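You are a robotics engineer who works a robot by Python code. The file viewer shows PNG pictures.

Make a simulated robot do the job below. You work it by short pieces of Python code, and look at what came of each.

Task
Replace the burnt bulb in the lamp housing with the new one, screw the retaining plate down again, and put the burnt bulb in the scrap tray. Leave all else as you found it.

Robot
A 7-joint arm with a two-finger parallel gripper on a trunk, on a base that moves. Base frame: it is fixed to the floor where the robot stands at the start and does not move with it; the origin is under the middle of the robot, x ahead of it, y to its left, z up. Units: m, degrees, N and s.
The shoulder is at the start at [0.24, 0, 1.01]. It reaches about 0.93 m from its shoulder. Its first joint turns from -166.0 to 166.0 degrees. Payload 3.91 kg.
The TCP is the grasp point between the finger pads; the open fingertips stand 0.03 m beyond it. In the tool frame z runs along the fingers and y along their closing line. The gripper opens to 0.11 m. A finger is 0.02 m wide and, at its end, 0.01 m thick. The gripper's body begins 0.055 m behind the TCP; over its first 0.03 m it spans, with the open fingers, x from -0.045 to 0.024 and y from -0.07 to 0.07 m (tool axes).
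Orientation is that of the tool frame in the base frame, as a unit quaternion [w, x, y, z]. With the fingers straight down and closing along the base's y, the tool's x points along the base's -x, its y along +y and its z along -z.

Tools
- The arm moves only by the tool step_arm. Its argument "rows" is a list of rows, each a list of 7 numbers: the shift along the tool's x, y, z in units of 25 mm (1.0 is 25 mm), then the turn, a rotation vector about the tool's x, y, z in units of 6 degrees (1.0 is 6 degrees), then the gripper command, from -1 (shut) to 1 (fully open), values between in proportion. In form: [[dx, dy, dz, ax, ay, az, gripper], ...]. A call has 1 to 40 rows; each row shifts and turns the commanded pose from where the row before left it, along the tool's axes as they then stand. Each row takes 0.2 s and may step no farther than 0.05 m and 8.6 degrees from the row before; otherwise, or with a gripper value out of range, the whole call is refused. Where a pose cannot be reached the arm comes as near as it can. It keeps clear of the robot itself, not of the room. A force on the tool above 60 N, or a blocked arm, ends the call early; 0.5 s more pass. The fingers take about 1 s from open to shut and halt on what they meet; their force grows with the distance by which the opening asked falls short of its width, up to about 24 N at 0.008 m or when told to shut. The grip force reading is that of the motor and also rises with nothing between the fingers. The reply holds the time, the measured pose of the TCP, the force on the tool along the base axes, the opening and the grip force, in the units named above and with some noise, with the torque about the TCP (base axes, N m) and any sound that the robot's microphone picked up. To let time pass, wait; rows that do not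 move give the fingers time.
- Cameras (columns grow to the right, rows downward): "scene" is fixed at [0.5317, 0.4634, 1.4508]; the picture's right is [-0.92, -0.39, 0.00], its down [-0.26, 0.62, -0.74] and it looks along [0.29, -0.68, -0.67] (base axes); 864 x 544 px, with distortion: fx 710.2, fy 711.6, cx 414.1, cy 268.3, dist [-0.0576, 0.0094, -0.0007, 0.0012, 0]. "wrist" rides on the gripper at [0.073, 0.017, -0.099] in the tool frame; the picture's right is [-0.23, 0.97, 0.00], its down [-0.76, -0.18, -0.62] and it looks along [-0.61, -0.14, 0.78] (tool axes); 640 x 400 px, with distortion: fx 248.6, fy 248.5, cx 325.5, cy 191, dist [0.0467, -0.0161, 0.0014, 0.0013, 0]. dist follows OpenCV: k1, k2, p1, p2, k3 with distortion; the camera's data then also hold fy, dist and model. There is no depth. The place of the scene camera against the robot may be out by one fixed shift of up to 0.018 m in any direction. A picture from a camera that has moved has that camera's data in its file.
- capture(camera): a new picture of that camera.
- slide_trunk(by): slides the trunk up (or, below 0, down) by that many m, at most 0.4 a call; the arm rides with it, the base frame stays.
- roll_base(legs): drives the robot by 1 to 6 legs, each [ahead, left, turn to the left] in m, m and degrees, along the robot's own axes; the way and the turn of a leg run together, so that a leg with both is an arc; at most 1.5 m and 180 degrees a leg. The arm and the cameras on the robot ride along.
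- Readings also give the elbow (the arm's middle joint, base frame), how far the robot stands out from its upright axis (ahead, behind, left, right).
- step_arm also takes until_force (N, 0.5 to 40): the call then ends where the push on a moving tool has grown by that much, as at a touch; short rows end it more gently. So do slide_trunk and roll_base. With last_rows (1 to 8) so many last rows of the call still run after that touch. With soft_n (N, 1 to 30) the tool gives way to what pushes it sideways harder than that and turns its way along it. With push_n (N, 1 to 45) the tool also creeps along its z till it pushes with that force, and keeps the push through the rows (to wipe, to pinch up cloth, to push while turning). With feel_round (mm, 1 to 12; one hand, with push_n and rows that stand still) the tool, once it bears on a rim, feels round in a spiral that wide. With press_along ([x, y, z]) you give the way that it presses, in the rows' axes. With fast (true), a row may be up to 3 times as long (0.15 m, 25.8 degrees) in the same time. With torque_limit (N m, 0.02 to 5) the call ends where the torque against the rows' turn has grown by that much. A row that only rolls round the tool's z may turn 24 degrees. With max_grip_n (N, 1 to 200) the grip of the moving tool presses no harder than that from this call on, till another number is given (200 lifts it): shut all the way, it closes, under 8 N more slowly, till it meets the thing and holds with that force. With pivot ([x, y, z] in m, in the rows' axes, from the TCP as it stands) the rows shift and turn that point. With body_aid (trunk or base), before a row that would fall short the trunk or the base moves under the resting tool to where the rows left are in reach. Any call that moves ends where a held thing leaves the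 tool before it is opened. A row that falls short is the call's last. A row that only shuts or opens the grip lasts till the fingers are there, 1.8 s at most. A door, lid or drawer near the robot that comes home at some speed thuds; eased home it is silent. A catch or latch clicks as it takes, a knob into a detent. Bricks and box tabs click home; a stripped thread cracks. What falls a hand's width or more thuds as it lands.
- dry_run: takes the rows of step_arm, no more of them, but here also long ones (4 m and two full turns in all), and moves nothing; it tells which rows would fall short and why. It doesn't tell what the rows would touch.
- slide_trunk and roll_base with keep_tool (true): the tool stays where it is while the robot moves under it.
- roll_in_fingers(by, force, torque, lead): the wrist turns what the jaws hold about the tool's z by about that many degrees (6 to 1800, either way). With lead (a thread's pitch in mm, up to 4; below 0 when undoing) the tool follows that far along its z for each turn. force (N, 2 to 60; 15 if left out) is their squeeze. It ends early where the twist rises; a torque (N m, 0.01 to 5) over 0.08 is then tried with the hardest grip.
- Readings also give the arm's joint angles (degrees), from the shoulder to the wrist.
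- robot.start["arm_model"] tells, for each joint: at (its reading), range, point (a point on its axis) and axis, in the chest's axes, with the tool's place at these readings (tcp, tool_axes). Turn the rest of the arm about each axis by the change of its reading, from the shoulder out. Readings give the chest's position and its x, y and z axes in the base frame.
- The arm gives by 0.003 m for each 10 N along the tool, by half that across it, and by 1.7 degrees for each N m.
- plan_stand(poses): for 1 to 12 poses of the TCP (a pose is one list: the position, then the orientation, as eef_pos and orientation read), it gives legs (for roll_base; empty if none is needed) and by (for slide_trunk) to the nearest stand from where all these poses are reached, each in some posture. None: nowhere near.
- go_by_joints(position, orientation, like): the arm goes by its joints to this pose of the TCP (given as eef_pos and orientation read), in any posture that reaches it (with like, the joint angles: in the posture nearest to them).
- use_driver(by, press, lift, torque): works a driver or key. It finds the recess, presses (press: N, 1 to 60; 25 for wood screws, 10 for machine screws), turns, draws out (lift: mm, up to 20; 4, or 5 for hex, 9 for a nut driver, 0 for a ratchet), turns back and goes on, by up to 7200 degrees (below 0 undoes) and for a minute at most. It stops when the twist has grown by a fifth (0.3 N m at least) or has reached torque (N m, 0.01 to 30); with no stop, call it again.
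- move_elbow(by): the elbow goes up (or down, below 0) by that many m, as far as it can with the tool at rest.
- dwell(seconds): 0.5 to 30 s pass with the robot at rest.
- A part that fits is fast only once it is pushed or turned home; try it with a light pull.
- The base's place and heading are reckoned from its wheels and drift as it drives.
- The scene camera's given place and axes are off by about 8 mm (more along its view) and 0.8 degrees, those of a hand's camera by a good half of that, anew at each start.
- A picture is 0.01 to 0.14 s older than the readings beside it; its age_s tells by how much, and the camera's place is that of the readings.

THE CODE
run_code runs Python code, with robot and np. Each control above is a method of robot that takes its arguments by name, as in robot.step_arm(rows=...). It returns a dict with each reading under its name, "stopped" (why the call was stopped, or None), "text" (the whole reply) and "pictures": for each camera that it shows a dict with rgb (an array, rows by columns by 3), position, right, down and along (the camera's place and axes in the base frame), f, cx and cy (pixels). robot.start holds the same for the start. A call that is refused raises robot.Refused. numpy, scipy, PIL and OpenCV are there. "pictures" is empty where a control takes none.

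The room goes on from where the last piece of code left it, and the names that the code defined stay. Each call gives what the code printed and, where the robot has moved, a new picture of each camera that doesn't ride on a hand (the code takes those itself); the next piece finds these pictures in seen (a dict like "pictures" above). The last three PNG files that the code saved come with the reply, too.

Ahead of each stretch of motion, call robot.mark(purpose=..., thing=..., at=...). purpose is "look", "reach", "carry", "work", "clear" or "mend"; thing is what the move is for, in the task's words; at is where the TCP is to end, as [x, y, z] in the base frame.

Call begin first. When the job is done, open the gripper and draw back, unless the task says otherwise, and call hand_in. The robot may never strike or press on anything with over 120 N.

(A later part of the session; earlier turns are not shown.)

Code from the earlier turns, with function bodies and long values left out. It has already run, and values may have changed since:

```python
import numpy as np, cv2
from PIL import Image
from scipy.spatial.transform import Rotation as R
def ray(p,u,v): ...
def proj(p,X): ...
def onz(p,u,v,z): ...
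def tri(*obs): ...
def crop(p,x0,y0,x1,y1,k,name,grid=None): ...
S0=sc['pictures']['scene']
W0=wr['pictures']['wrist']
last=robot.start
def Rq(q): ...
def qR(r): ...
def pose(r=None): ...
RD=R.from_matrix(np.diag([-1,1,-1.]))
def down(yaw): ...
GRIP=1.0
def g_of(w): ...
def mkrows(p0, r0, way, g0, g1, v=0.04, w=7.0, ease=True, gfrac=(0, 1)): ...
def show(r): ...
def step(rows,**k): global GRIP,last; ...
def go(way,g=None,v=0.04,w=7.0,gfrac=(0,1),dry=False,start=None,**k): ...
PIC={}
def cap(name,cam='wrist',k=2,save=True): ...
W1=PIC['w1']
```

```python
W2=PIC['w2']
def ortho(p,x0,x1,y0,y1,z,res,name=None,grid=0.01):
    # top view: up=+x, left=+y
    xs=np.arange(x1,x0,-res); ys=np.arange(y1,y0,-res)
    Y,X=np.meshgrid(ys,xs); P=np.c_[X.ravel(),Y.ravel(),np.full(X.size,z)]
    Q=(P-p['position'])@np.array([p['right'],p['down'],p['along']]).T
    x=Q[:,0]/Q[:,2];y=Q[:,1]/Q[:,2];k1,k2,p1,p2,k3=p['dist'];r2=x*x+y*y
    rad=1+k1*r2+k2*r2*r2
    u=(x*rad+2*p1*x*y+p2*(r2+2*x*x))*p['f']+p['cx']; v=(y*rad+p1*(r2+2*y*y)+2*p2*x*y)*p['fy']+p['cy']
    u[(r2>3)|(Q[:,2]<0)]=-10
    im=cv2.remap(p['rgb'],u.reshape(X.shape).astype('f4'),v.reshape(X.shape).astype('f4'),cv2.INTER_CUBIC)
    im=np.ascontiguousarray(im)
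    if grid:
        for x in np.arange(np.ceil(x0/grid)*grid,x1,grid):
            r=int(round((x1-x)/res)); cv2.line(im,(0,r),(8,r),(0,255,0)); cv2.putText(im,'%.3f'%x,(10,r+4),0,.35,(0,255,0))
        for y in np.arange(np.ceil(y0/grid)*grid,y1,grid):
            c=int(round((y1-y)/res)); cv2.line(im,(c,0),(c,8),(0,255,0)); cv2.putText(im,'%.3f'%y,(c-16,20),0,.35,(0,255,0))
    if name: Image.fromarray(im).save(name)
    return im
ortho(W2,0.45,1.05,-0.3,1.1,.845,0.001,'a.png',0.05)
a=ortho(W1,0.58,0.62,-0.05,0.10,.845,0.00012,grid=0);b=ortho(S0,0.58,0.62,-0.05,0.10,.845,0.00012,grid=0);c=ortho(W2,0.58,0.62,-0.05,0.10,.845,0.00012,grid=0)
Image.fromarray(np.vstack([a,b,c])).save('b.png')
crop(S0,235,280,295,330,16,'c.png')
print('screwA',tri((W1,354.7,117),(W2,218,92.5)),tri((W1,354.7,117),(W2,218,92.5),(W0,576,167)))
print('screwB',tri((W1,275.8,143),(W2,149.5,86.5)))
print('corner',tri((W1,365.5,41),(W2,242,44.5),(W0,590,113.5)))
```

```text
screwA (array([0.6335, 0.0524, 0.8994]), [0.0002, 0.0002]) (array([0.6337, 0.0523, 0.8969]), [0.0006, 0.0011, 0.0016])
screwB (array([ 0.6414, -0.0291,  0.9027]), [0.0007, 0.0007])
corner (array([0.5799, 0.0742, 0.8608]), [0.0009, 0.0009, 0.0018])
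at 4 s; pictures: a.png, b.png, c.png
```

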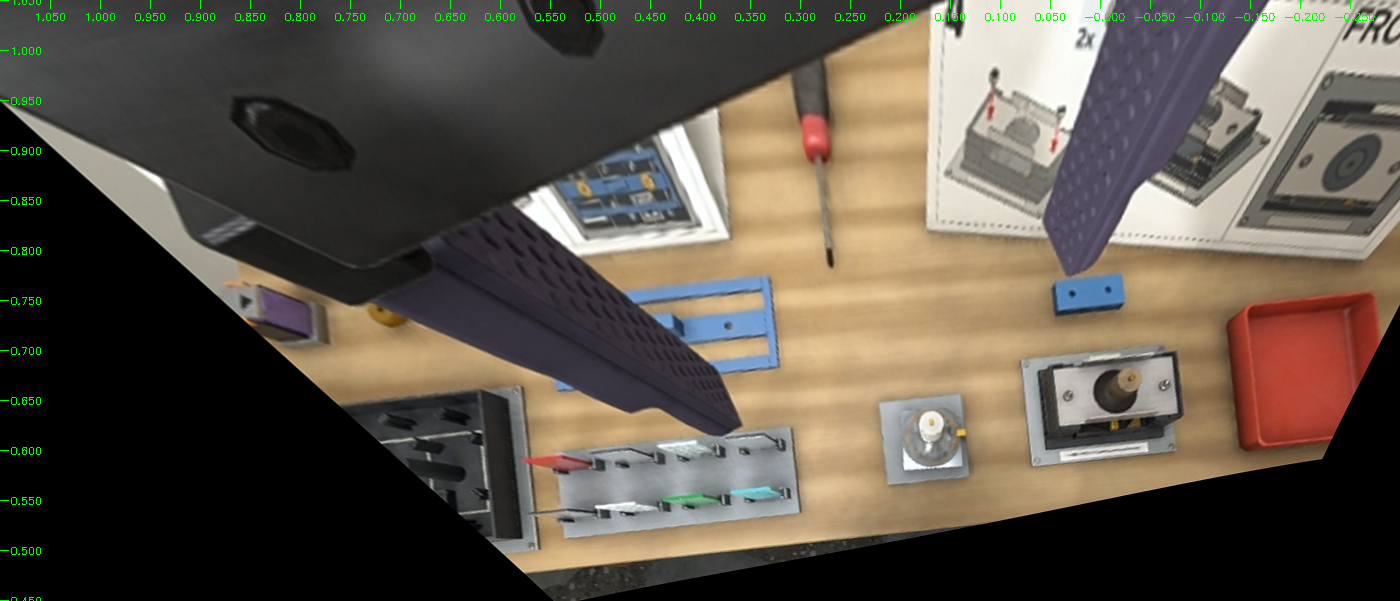

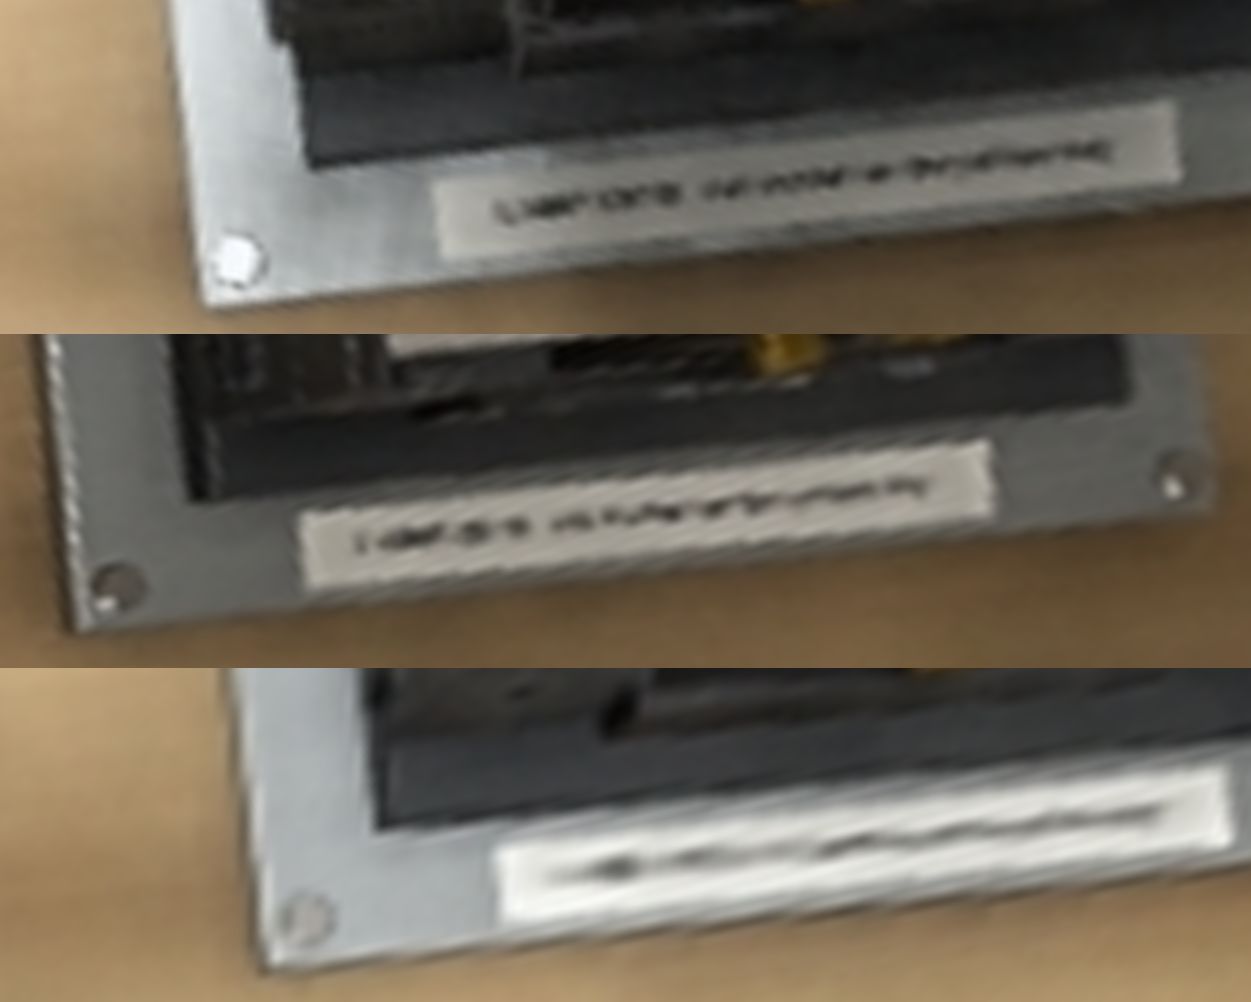

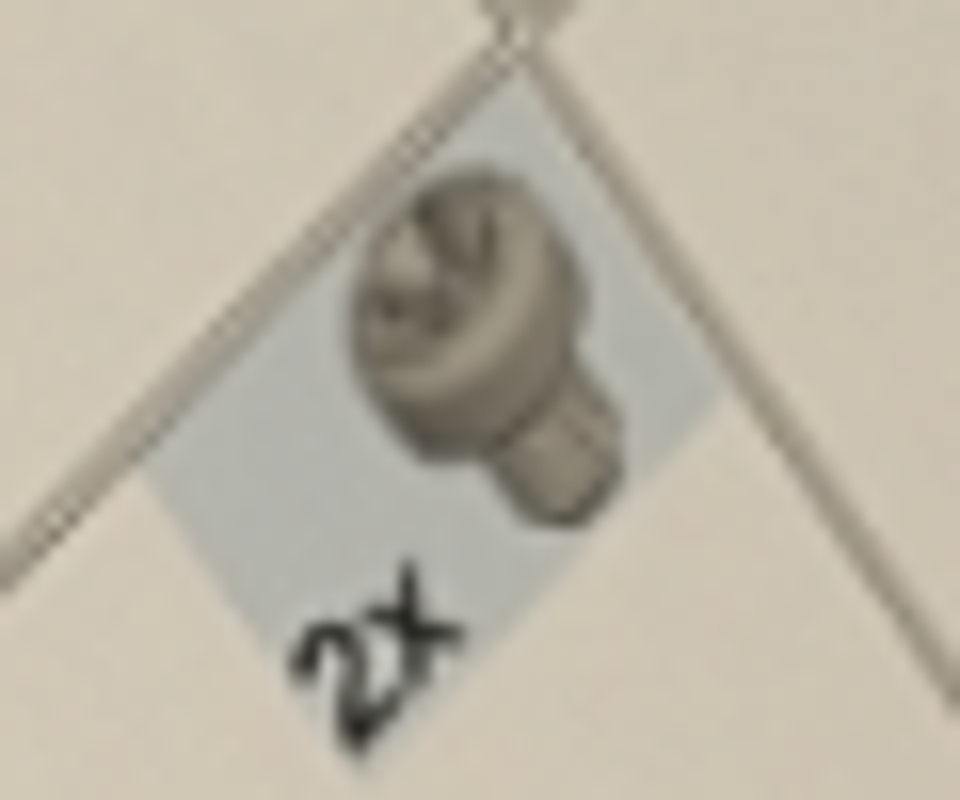

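```python
crop(W2,540,160,640,280,10,'a.png',20)
crop(W2,270,35,370,125,12,'b.png',20)
S2=seen['scene']
crop(S2,620,0,864,70,5,'c.png',20)
print(onz(W2,602,209,.86),onz(W2,618,193,.86),onz(W2,575,199,.86))
```

```text
[0.7372 0.7619 0.86  ] [0.6973 0.7562 0.86  ] [0.7251 0.6923 0.86  ]
at 4 s; pictures: a.png, b.png, c.png
```

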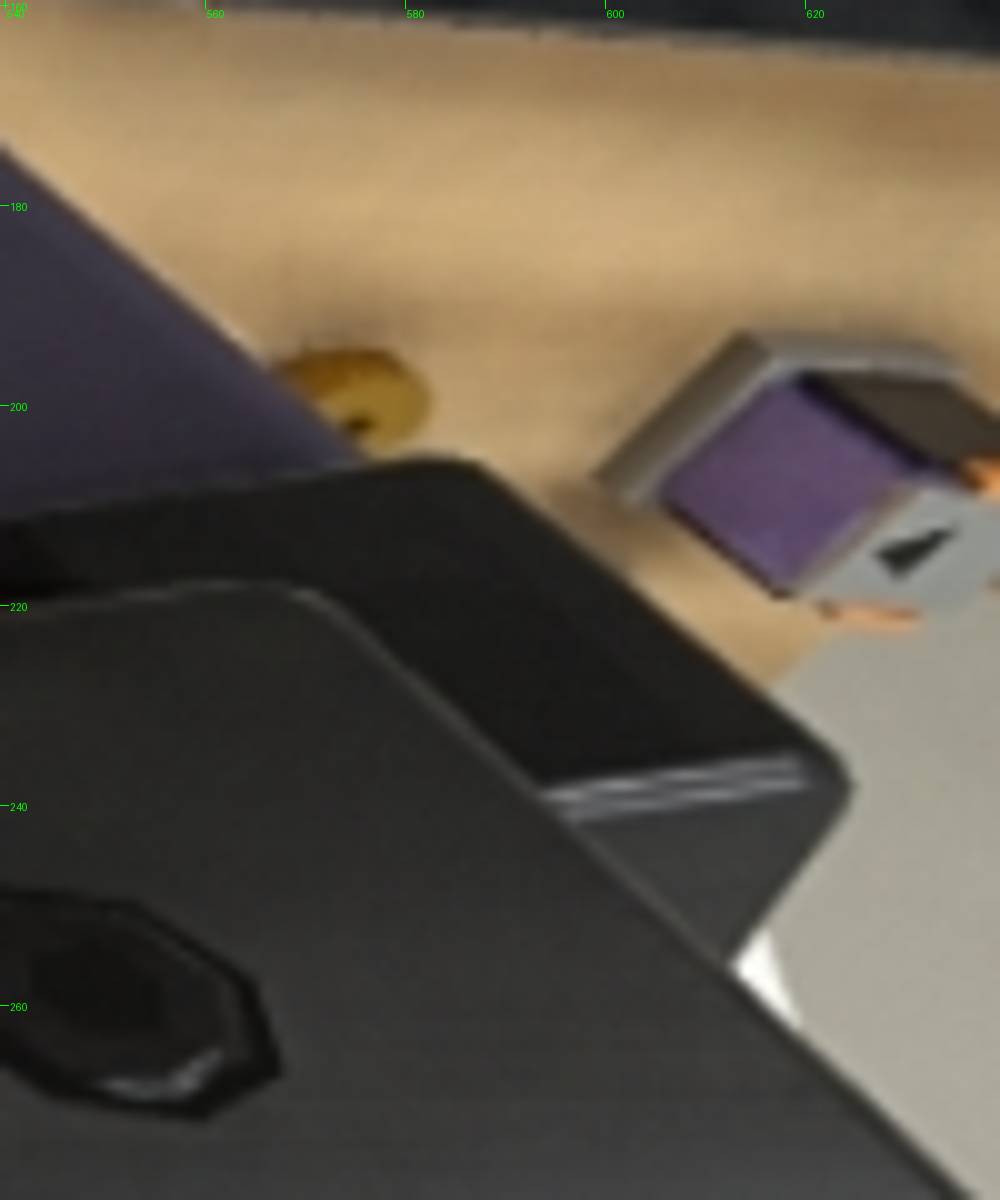

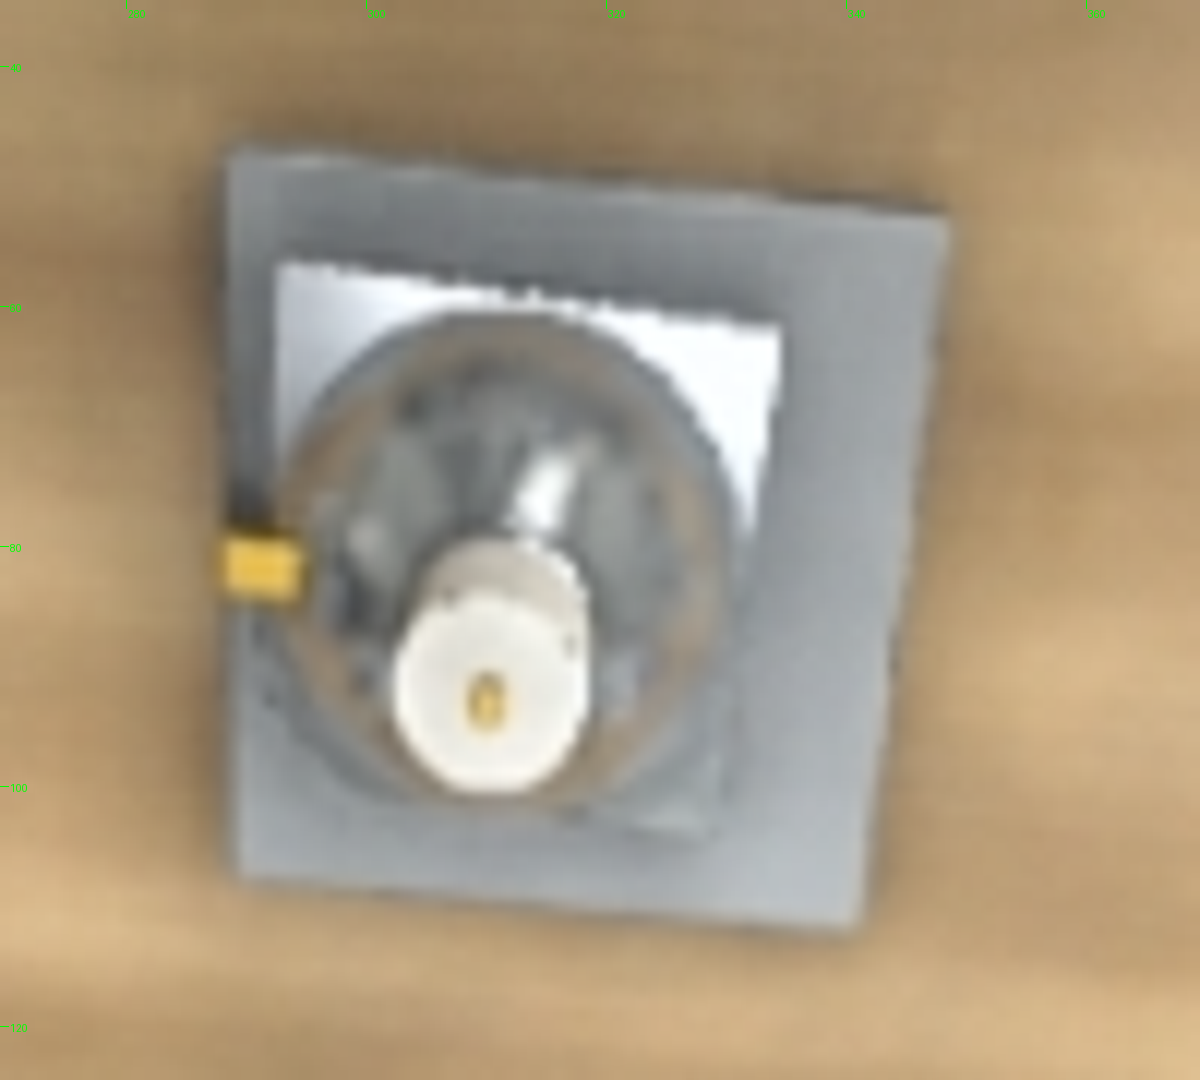

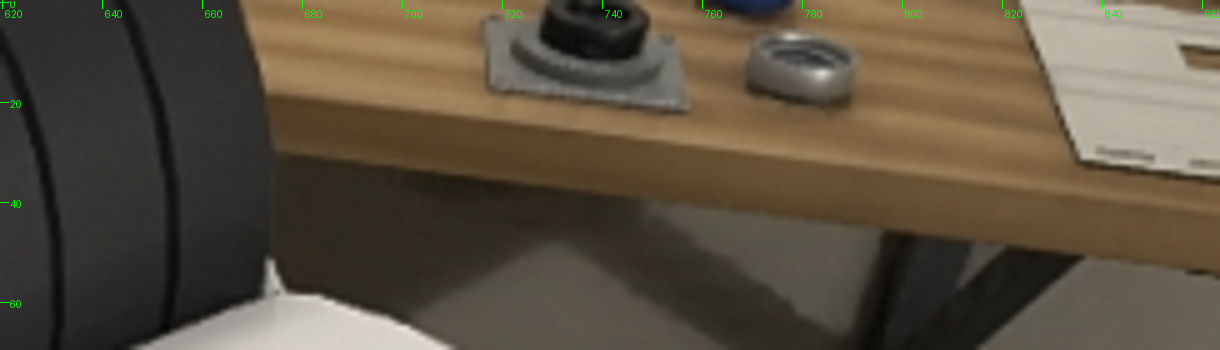

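```python
p,r=W1['tcp']
tips=np.array([[.01,.055,.03],[-.01,.055,.03],[.01,-.055,.03],[-.01,-.055,.03]])
print(proj(W1,p+r.apply(tips)))
for W in (W1,W2):
    p,r=W['tcp']; print(r.inv().apply(W['position']-p), r.inv().apply([W['right'],W['down'],W['along']]))
crop(W2,410,100,490,180,12,'a.png',10)
crop(W2,180,145,260,225,12,'b.png',10)
go([([0.633,0.052,0.985],down(96))],dry=True,w=8)
print(robot.plan_stand(poses=[[0.633,0.052,0.93,*qR(down(a))] for a in (6,96,186)]+[[0.745,0.03,0.90,*qR(down(96))],[0.66,-0.19,0.95,*qR(down(96))]])['text'])
```

```text
[[420.6713 116.8695]
 [420.3368 149.4864]
 [230.0129 157.4953]
 [244.4277 183.6843]]
[ 0.0723  0.0181 -0.0985] [[-0.2267  0.974   0.0021]
 [-0.7611 -0.1758 -0.6245]
 [-0.6079 -0.1431  0.7811]]
[ 0.0718  0.0161 -0.0995] [[-0.2238  0.9746  0.0002]
 [-0.7634 -0.1751 -0.6218]
 [-0.606  -0.1393  0.7832]]
11 every row is in reach
legs: []
by: 0.0
at 4 s; pictures: scene, a.png, b.png
```

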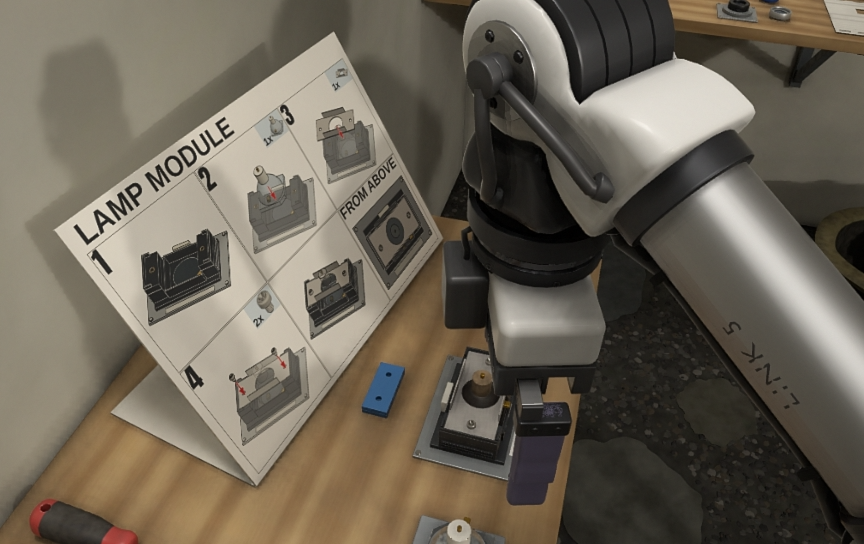

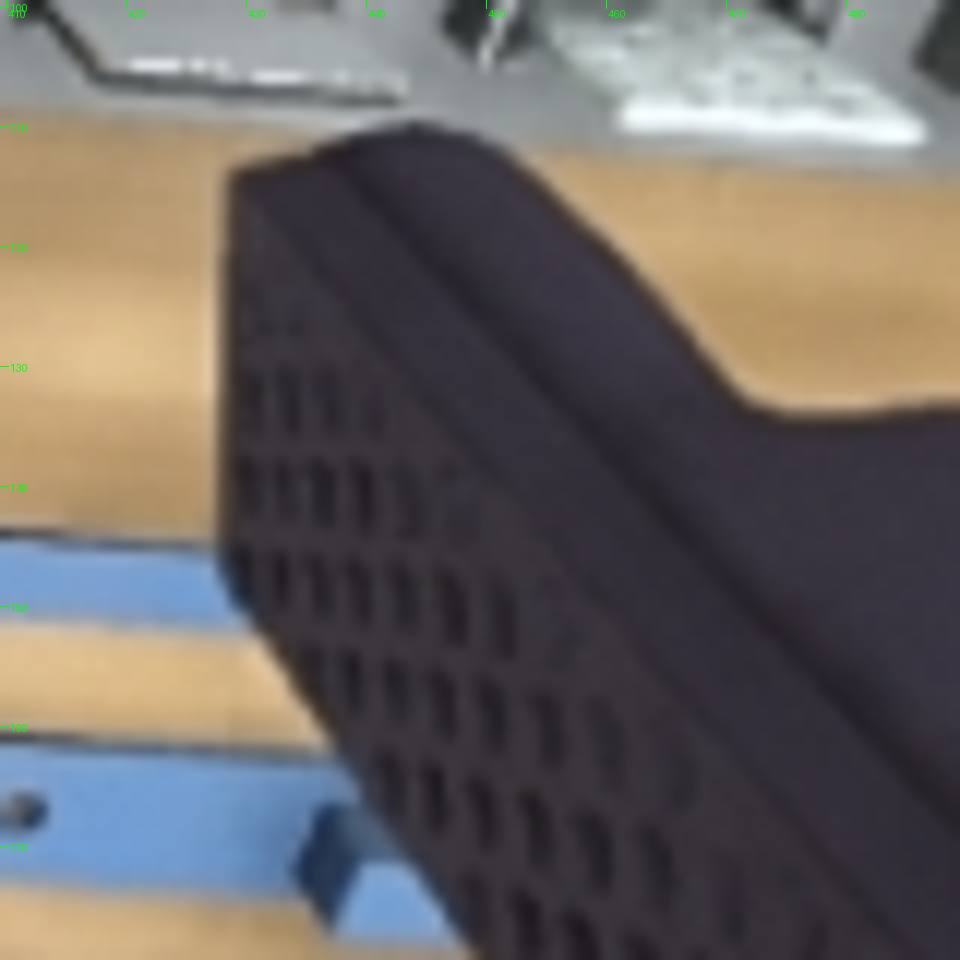

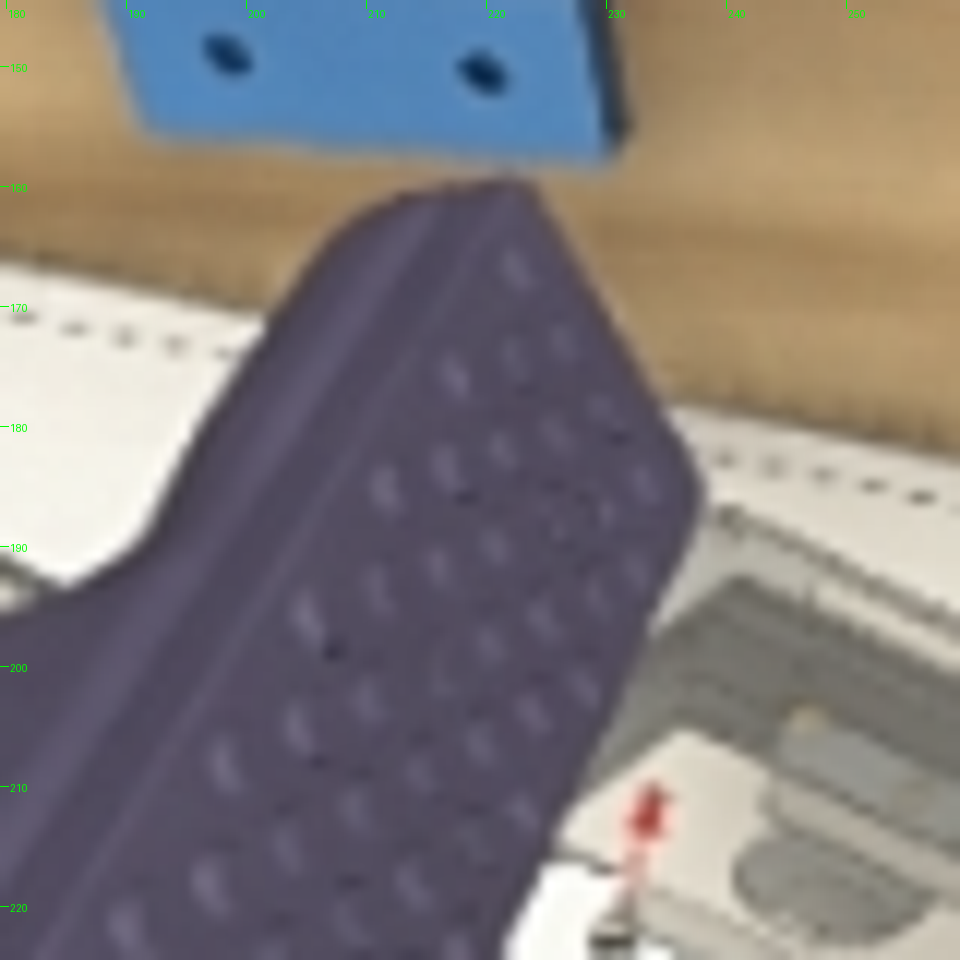

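```python
def cap(name,cam='wrist',k=2,save=True,n=6):
    ps=[];rs=[]
    for i in range(n):
        r=robot.capture(camera=cam); ps.append(r['pictures'][cam]); rs.append(r)
    p=dict(ps[0]); p['rgb']=np.mean([q['rgb'].astype(float) for q in ps],0).round().astype('u1')
    p['position']=np.mean([q['position'] for q in ps],0)
    M=np.mean([[q['right'],q['down'],q['along']] for q in ps],0); U,_,V=np.linalg.svd(M); M=U@V
    p['right'],p['down'],p['along']=M
    p['sd']=np.std([q['position'] for q in ps],0); p['tcp']=pose(); p['width']=last['width']; PIC[name]=p
    if save: Image.fromarray(p['rgb']).resize((p['rgb'].shape[1]*k,p['rgb'].shape[0]*k),Image.BICUBIC).save(name+'.png')
    return p
W2b=cap('w2b',save=False); print(W2b['sd'],W2b['position'],W2['position']); print(robot.capture(camera='wrist').keys())
robot.mark(purpose='reach',thing='left screw of the retaining plate',at=[0.633,0.052,0.931])
go([([0.633,0.052,0.985],down(96))],g=g_of(0.024),w=8)
W3=cap('w3')
```

```text
[0. 0. 0.] [0.5053 0.1705 1.2323] [0.5053 0.1705 1.2323]
dict_keys(['stopped', 'text', 'taken', 'pictures'])
t 6.6 pos [0.6327 0.0515 0.9844] z [-0.0028 -0.0002 -1.    ] y [-0.9942 -0.1073  0.0028] F [0.2, 0.7, -0.6] T [0.01, 0.03, 0.03] w 0.024 gf 0.2 stop None
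   joints [-71.8, 111.7, 73.8, 117.3, 63.2, 93.5, 34.2] elbow [0.3778, 0.3026, 1.1508]
   >> joints allow a turn about the tool's z of: [140.0, -30.0]
at 7 s; pictures: scene, w3.png
```

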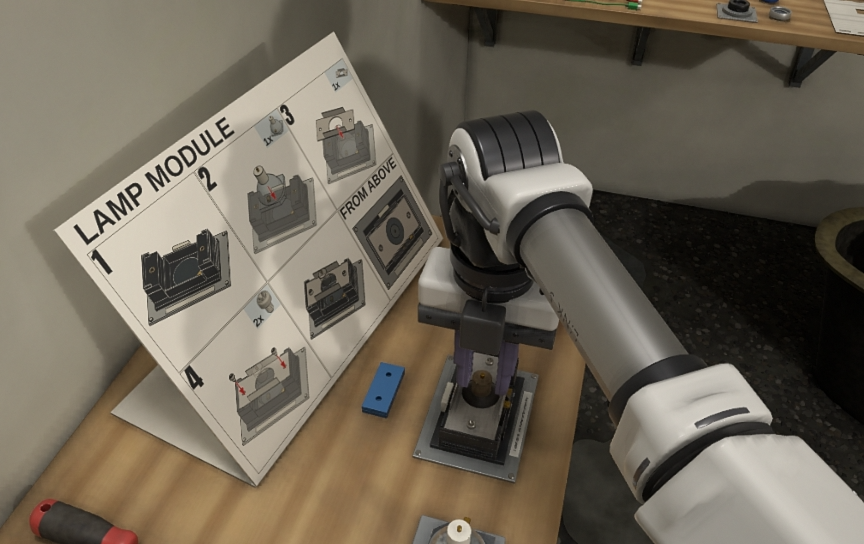

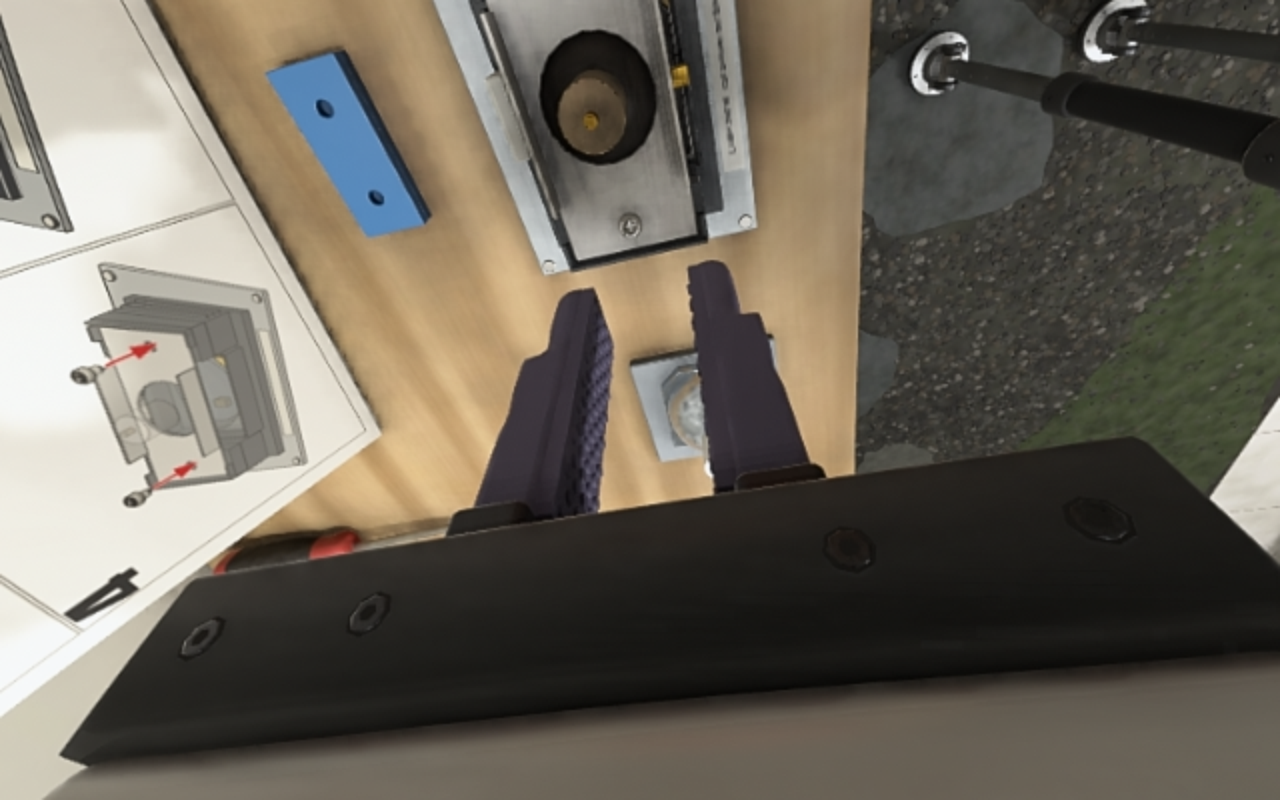

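```python
crop(W3,230,0,390,160,8,'a.png',10)
crop(W2b,120,20,260,170,9,'b.png',10)
crop(W3,125,15,225,125,10,'c.png',10)
```

```text
at 7 s; pictures: a.png, b.png, c.png
```

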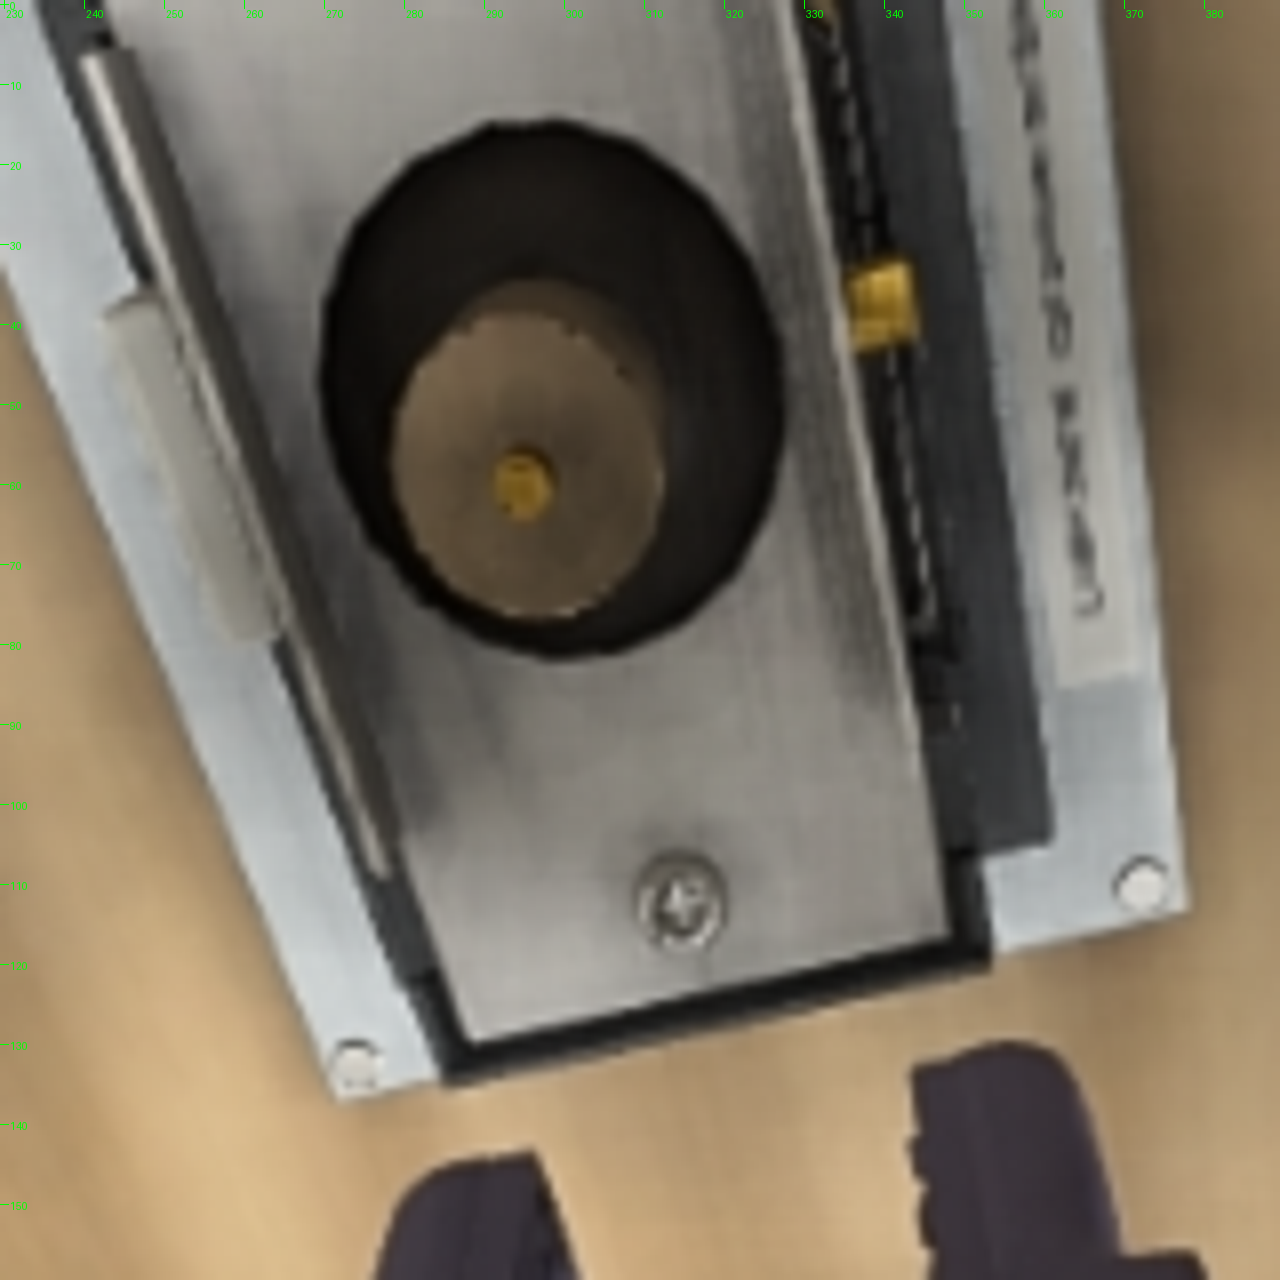

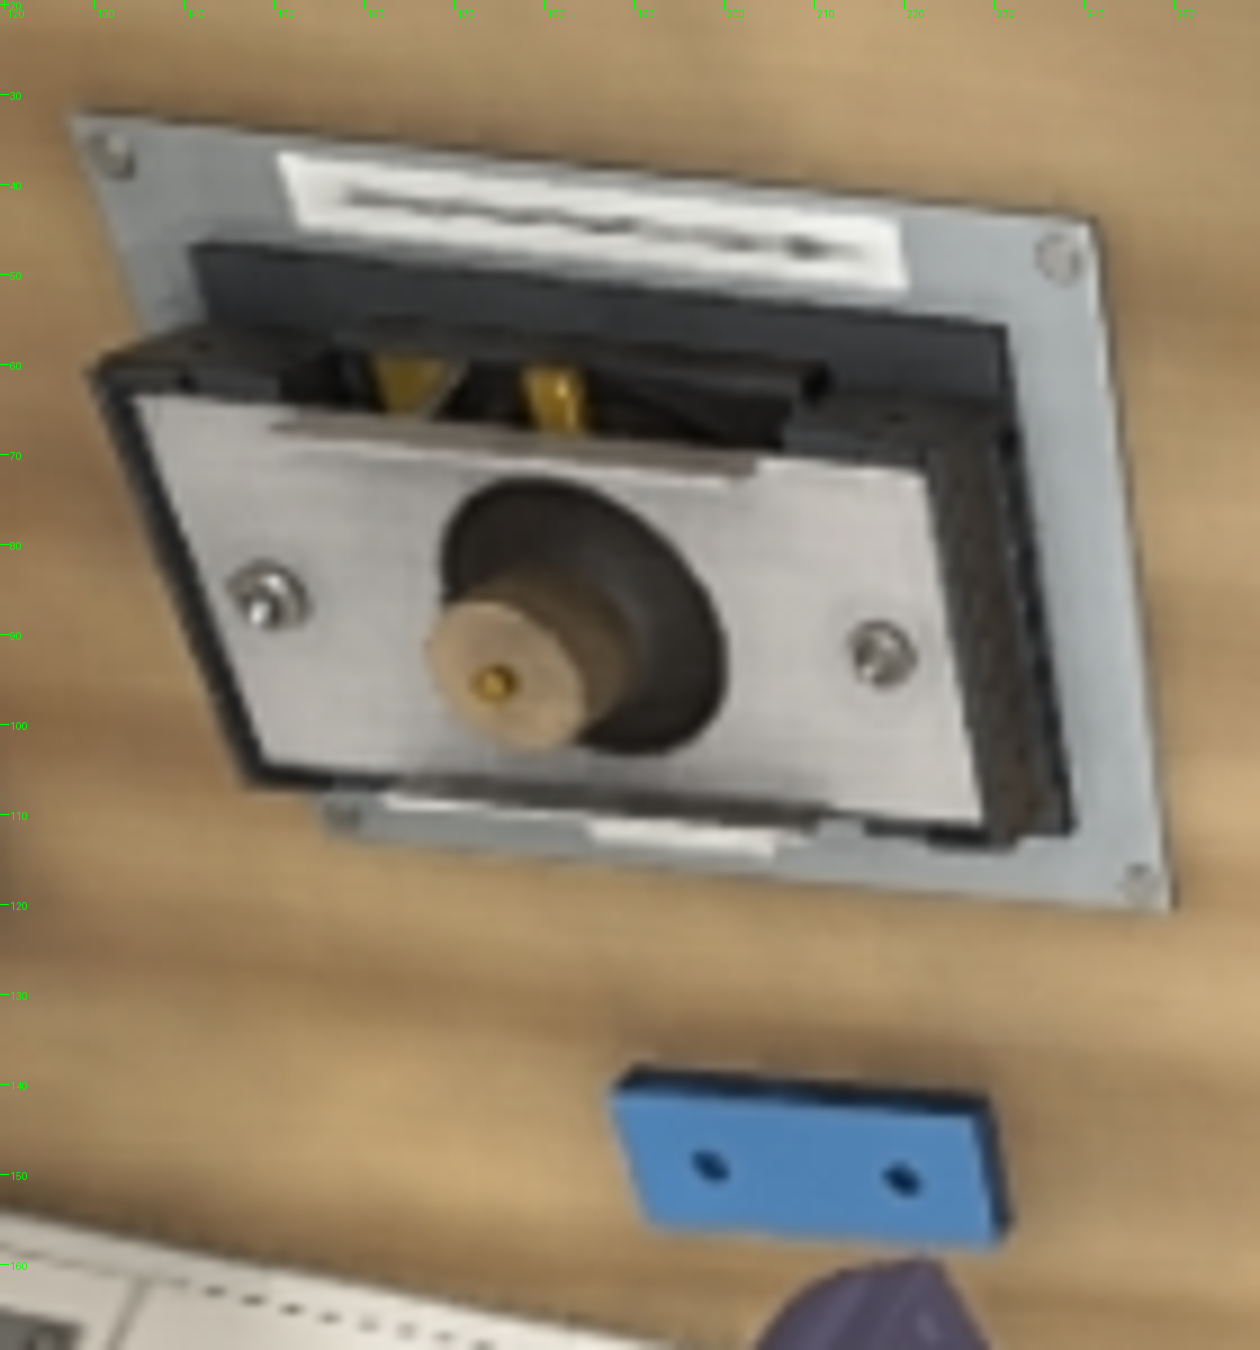

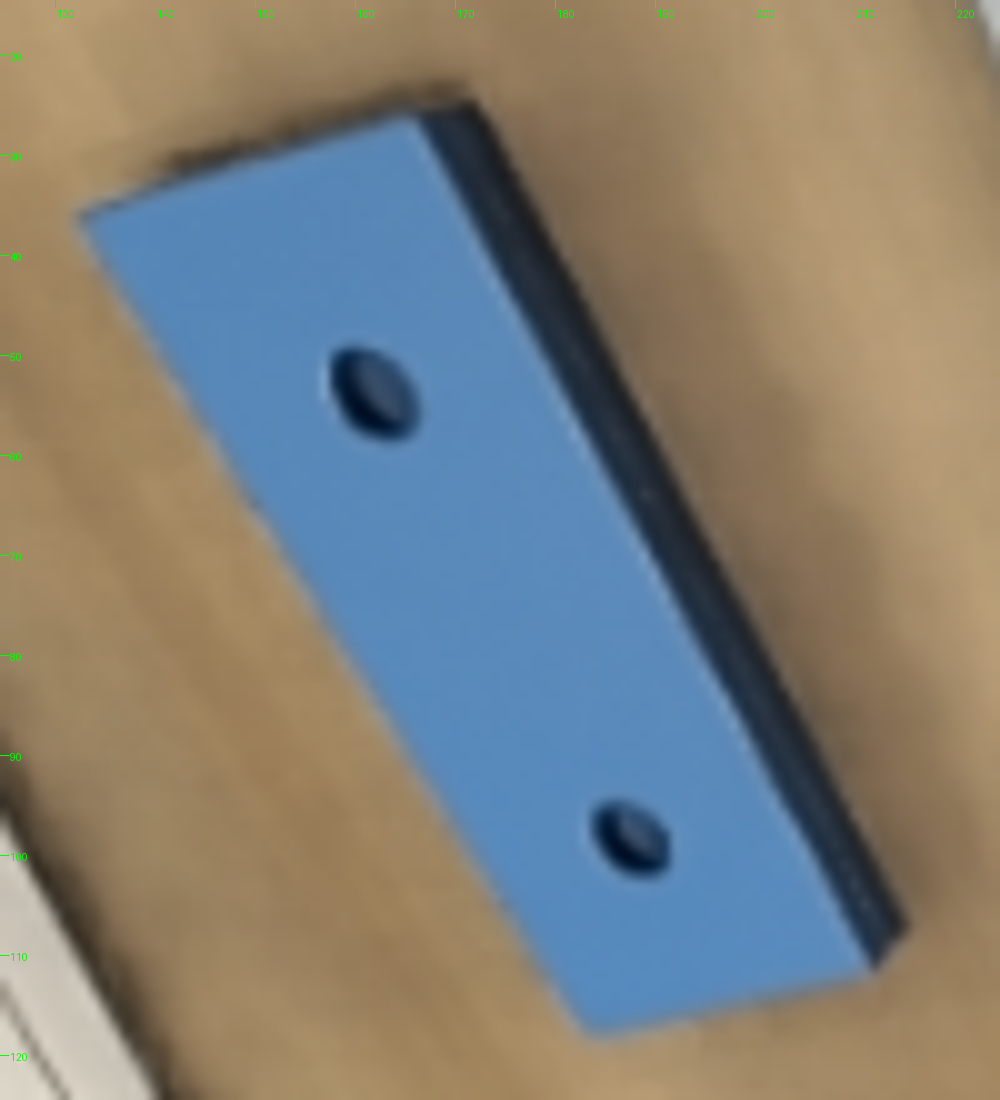

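```python
from scipy.optimize import least_squares
PIC['w0']=W0; PIC['s0']=S0
OBS=[]
def add(view,x0,y0,k,**pts):
    for n,(X,Y) in pts.items(): OBS.append((view,n,x0+X/k-.5,y0+Y/k-.5))
add('w3',230,0,8,sA=(682,908),pin=(522,490),c1=(1142,886),c2=(356,1064),k1=(1191,908),k2=(336,1104),p2=(472,1043),p1=(948,935),r2=(443,1088),r1=(992,968),f2=(381,878),f3=(90,55),neck=(528,466))
add('w3',125,15,10,h2=(374,393),h1=(630,839),b3=(77,216),b4=(415,115),b1=(876,970),b2=(590,1040))
add('w2b',120,20,9,sA=(880,658),sB=(264,600),pin=(492,684),c1=(1058,257),c2=(1138,883),c4=(113,156),k1=(1092,220),k2=(1170,910),k4=(70,115),p3=(262,762),p4=(133,395),r4=(90,372),r3=(246,787),h2=(710,1166),h1=(901,1179),b4=(611,1090),b1=(976,1115),b2=(1000,1250),b3=(648,1226),neck=(506,675),f3=(383,797))
add('w1',225,30,7,sA=(912,616),sB=(359,800),pin=(619,793),c1=(964,131),c2=(1101,743),c4=(114,463),k1=(989,81),k2=(1131,760),k4=(73,443),p1=(937,406),p2=(1023,745),p3=(373,943),p4=(221,661),r4=(185,653),r3=(365,973),r2=(1049,763),h2=(743,1151),h1=(913,1105),b4=(646,1117),b1=(974,1025),b2=(1007,1137),b3=(697,1221),neck=(620,782),f3=(497,936),f2=(880,822))
add('w0',480,80,6,sA=(583,522),c1=(628,230),k1=(660,201),p1=(655,410),r1=(690,397),r2=(615,603))
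add('s0',340,320,5,sA=(657,516),sB=(748,203),pin=(712,275),c1=(855,777),c2=(390,662),c4=(968,280),k1=(876,808),k2=(362,680),k4=(995,274),p3=(645,155),p4=(873,203),r3=(637,135),r4=(893,190),h1=(193,391),h2=(243,271),b3=(205,212),b4=(324,236),b1=(237,464),b2=(110,435),neck=(711,288))
def corr(p,d):
    q=dict(p); M=np.array([p['right'],p['down'],p['along']]).T
    q['position']=p['position']+M@d[:3]; M2=M@R.from_rotvec(d[3:6]).as_matrix()
    q['right'],q['down'],q['along']=M2.T; return q
DW=np.zeros(6);DS=np.zeros(6);PT={}
def C(v):
    p=PIC[v] if isinstance(v,str) else v
    return corr(p,DS if p['f']>500 else DW)
def bundle(verbose=True):
    global DW,DS,PT
    names=sorted({o[1] for o in OBS if sum(1 for q in OBS if q[1]==o[1])>1})
    X0=[tri(*[(C(v),u,w) for v,n,u,w in OBS if n==nm])[0] for nm in names]
    views=sorted({o[0] for o in OBS}); ob={v:[o for o in OBS if o[0]==v and o[1] in names] for v in views}
    def res(x):
        X=x[12:].reshape(-1,3); out=[x[:3]/.004*.4,x[3:6]/.008*.4,x[6:9]/.015*.4,x[9:12]/.014*.4]
        for v in views:
            c=corr(PIC[v],x[6:12] if PIC[v]['f']>500 else x[:6])
            out.append((proj(c,X[[names.index(o[1]) for o in ob[v]]])-[o[2:] for o in ob[v]]).ravel())
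        return np.concatenate(out)
    s=least_squares(res,np.r_[DW,DS,np.ravel(X0)],loss='soft_l1',f_scale=.5,x_scale=.001)
    DW,DS=s.x[:6],s.x[6:12]; PT=dict(zip(names,s.x[12:].reshape(-1,3)))
    cov=np.linalg.inv(s.jac.T@s.jac)*.35**2; sd=np.sqrt(np.diag(cov))
    print('DW',DW,sd[:6],'\nDS',DS,'rms',np.sqrt(np.mean(s.fun[12:]**2)))
    if verbose:
        for i,n in enumerate(names): print(n,PT[n],sd[12+3*i:15+3*i])
    for v,n,u,w in OBS:
        if n in PT:
            e=proj(C(v),PT[n])[0]-[u,w]
            if np.hypot(*e)>.8: print('  big',v,n,e)
bundle()
```

```text
DW [ 0.0005  0.0015  0.0031 -0.0083 -0.0035  0.0054] [0.0002 0.0025 0.0031 0.0012 0.0006 0.0006] 
DS [ 0.0091 -0.0121 -0.0048  0.0164 -0.0038  0.0106] rms 0.22109433298200243
b1 [0.7315 0.0503 0.8671] [0.0004 0.0003 0.004 ]
b2 [0.7592 0.0532 0.8671] [0.0004 0.0003 0.0041]
b3 [ 0.7657 -0.0099  0.8673] [0.0005 0.0003 0.0041]
b4 [ 0.7382 -0.0129  0.8674] [0.0004 0.0002 0.0041]
c1 [0.5913 0.0691 0.86  ] [0.0002 0.0002 0.004 ]
c2 [0.6848 0.0789 0.8607] [0.0003 0.0003 0.004 ]
c4 [ 0.6049 -0.0607  0.8592] [0.0005 0.001  0.0044]
f2 [0.6659 0.042  0.9042] [0.0004 0.0003 0.0041]
f3 [ 0.6715 -0.018   0.9041] [0.0003 0.0002 0.0041]
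h1 [0.7471 0.0368 0.8677] [0.0004 0.0003 0.0041]
h2 [0.7503 0.0031 0.868 ] [0.0004 0.0002 0.0041]
k1 [0.586  0.0733 0.859 ] [0.0002 0.0002 0.004 ]
k2 [0.6889 0.084  0.8597] [0.0003 0.0003 0.0041]
k4 [ 0.6006 -0.0653  0.8588] [0.0006 0.0011 0.0044]
neck [0.6444 0.009  0.9165] [0.0002 0.0002 0.004 ]
p1 [0.6148 0.0589 0.8923] [0.0002 0.0003 0.004 ]
p2 [0.6638 0.0637 0.8934] [0.0004 0.0004 0.0041]
p3 [ 0.6746 -0.0405  0.8929] [0.0006 0.0007 0.0042]
p4 [ 0.6249 -0.0444  0.8939] [0.0005 0.0007 0.0042]
pin [0.6443 0.0095 0.921 ] [0.0002 0.0002 0.004 ]
r1 [0.6108 0.0617 0.8951] [0.0003 0.0005 0.0041]
r2 [0.6672 0.0674 0.8949] [0.0004 0.0004 0.0041]
r3 [ 0.6773 -0.042   0.8966] [0.0006 0.0007 0.0042]
r4 [ 0.6219 -0.0478  0.8958] [0.0005 0.0008 0.0042]
sA [0.64   0.0513 0.8963] [0.0002 0.0002 0.004 ]
sB [ 0.6488 -0.0326  0.8961] [0.0005 0.0007 0.0041]
at 7 s; pictures: none, as the robot has not moved
```

```python
# height of the camera on the hand, from the fingertips in the picture
Pc=np.array([0.073,0.017,-0.099])
def camtool():
    Ms=[];Ps=[]
    for v in ('w1','w2b','w3'):
        W=PIC[v];p,r=W['tcp']; Ps.append(r.inv().apply(W['position']-p)); Ms.append(r.inv().apply([W['right'],W['down'],W['along']]))
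    p,r=pose(robot.start); Ps.append(r.inv().apply(W0['position']-p)); Ms.append(r.inv().apply([W0['right'],W0['down'],W0['along']]))
    U,_,V=np.linalg.svd(np.mean(Ms,0)); return np.mean(Ps,0),U@V
PCm,MC=camtool(); print(PCm,MC)
CT=dict(W3); CT['position']=Pc; CT['right'],CT['down'],CT['along']=MC
Mw=MC.T; print('offset in tool axes',Mw@DW[:3])
fo=[(1,1,.11,428.3,113.8),(-1,1,.11,427.7,146.7),(1,-1,.11,223.5,159),(-1,-1,.11,238.5,185.3),(1,-1,.024,296.5,143.4),(1,1,.024,343.5,133)]
def rf(x):
    c=corr(CT,DW); c['position']=c['position']+[0,x[4],x[0]]
    return np.concatenate([proj(c,[sx*x[1],sy*(w/2*x[3]+x[2]),.03])[0]-[u,v] for sx,sy,w,u,v in fo])
s=least_squares(rf,[0,.01,0,1,0],x_scale=[.001,.001,.001,.01,.001]); print(s.x,s.fun)
S3=cap('s3','scene',save=False,n=10)
from PIL import ImageDraw
def over(view,X,half,k,curves=()):
    c=C(view); u,v=proj(c,X)[0]; x0=int(round(u))-half;y0=int(round(v))-half
    pad=cv2.copyMakeBorder(c['rgb'],100,100,100,100,0)
    im=Image.fromarray(pad[y0+100:y0+100+2*half,x0+100:x0+100+2*half]).resize((2*half*k,2*half*k),Image.BICUBIC); d=ImageDraw.Draw(im)
    for P,col in curves:
        q=(proj(c,np.array(P))-[x0,y0]+.5)*k; d.line([tuple(a) for a in q],fill=col)
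    return im
def circ(c,r,z=None):
    t=np.linspace(0,2*np.pi,40); return np.c_[c[0]+r*np.cos(t),c[1]+r*np.sin(t),np.full(40,c[2] if z is None else z)]
def tile(ims,name,nc=3):
    w,h=ims[0].size; T=Image.new('RGB',(w*min(nc,len(ims)),h*(-(-len(ims)//nc))))
    for i,m in enumerate(ims): T.paste(m,((i%nc)*w,(i//nc)*h))
    T.save(name)
cv=[(circ(PT['sA'],.004,.893),'red'),(circ(PT['sA'],.004,.897),'lime')]
tile([over(v,PT['sA'],18,14,cv) for v in ('w0','w1','w2b','w3','s0','s3')],'a.png')
tile([over(v,PT['sA'],18,14) for v in ('w0','w1','w2b','w3','s0','s3')],'b.png')
```

```text
[ 0.073   0.0174 -0.0991] [[-0.2262  0.9741  0.0004]
 [-0.7615 -0.1765 -0.6236]
 [-0.6074 -0.1414  0.7817]]
offset in tool axes [-0.0031 -0.0002  0.0015]
[0.0048 0.0096 0.001  1.0117 0.0009] [ 0.2715  0.1984 -0.0271  0.3042 -0.0143 -0.0247  0.1226 -0.4564 -0.1958
 -0.0947 -0.1643  0.0041]
at 7 s; pictures: a.png, b.png
```

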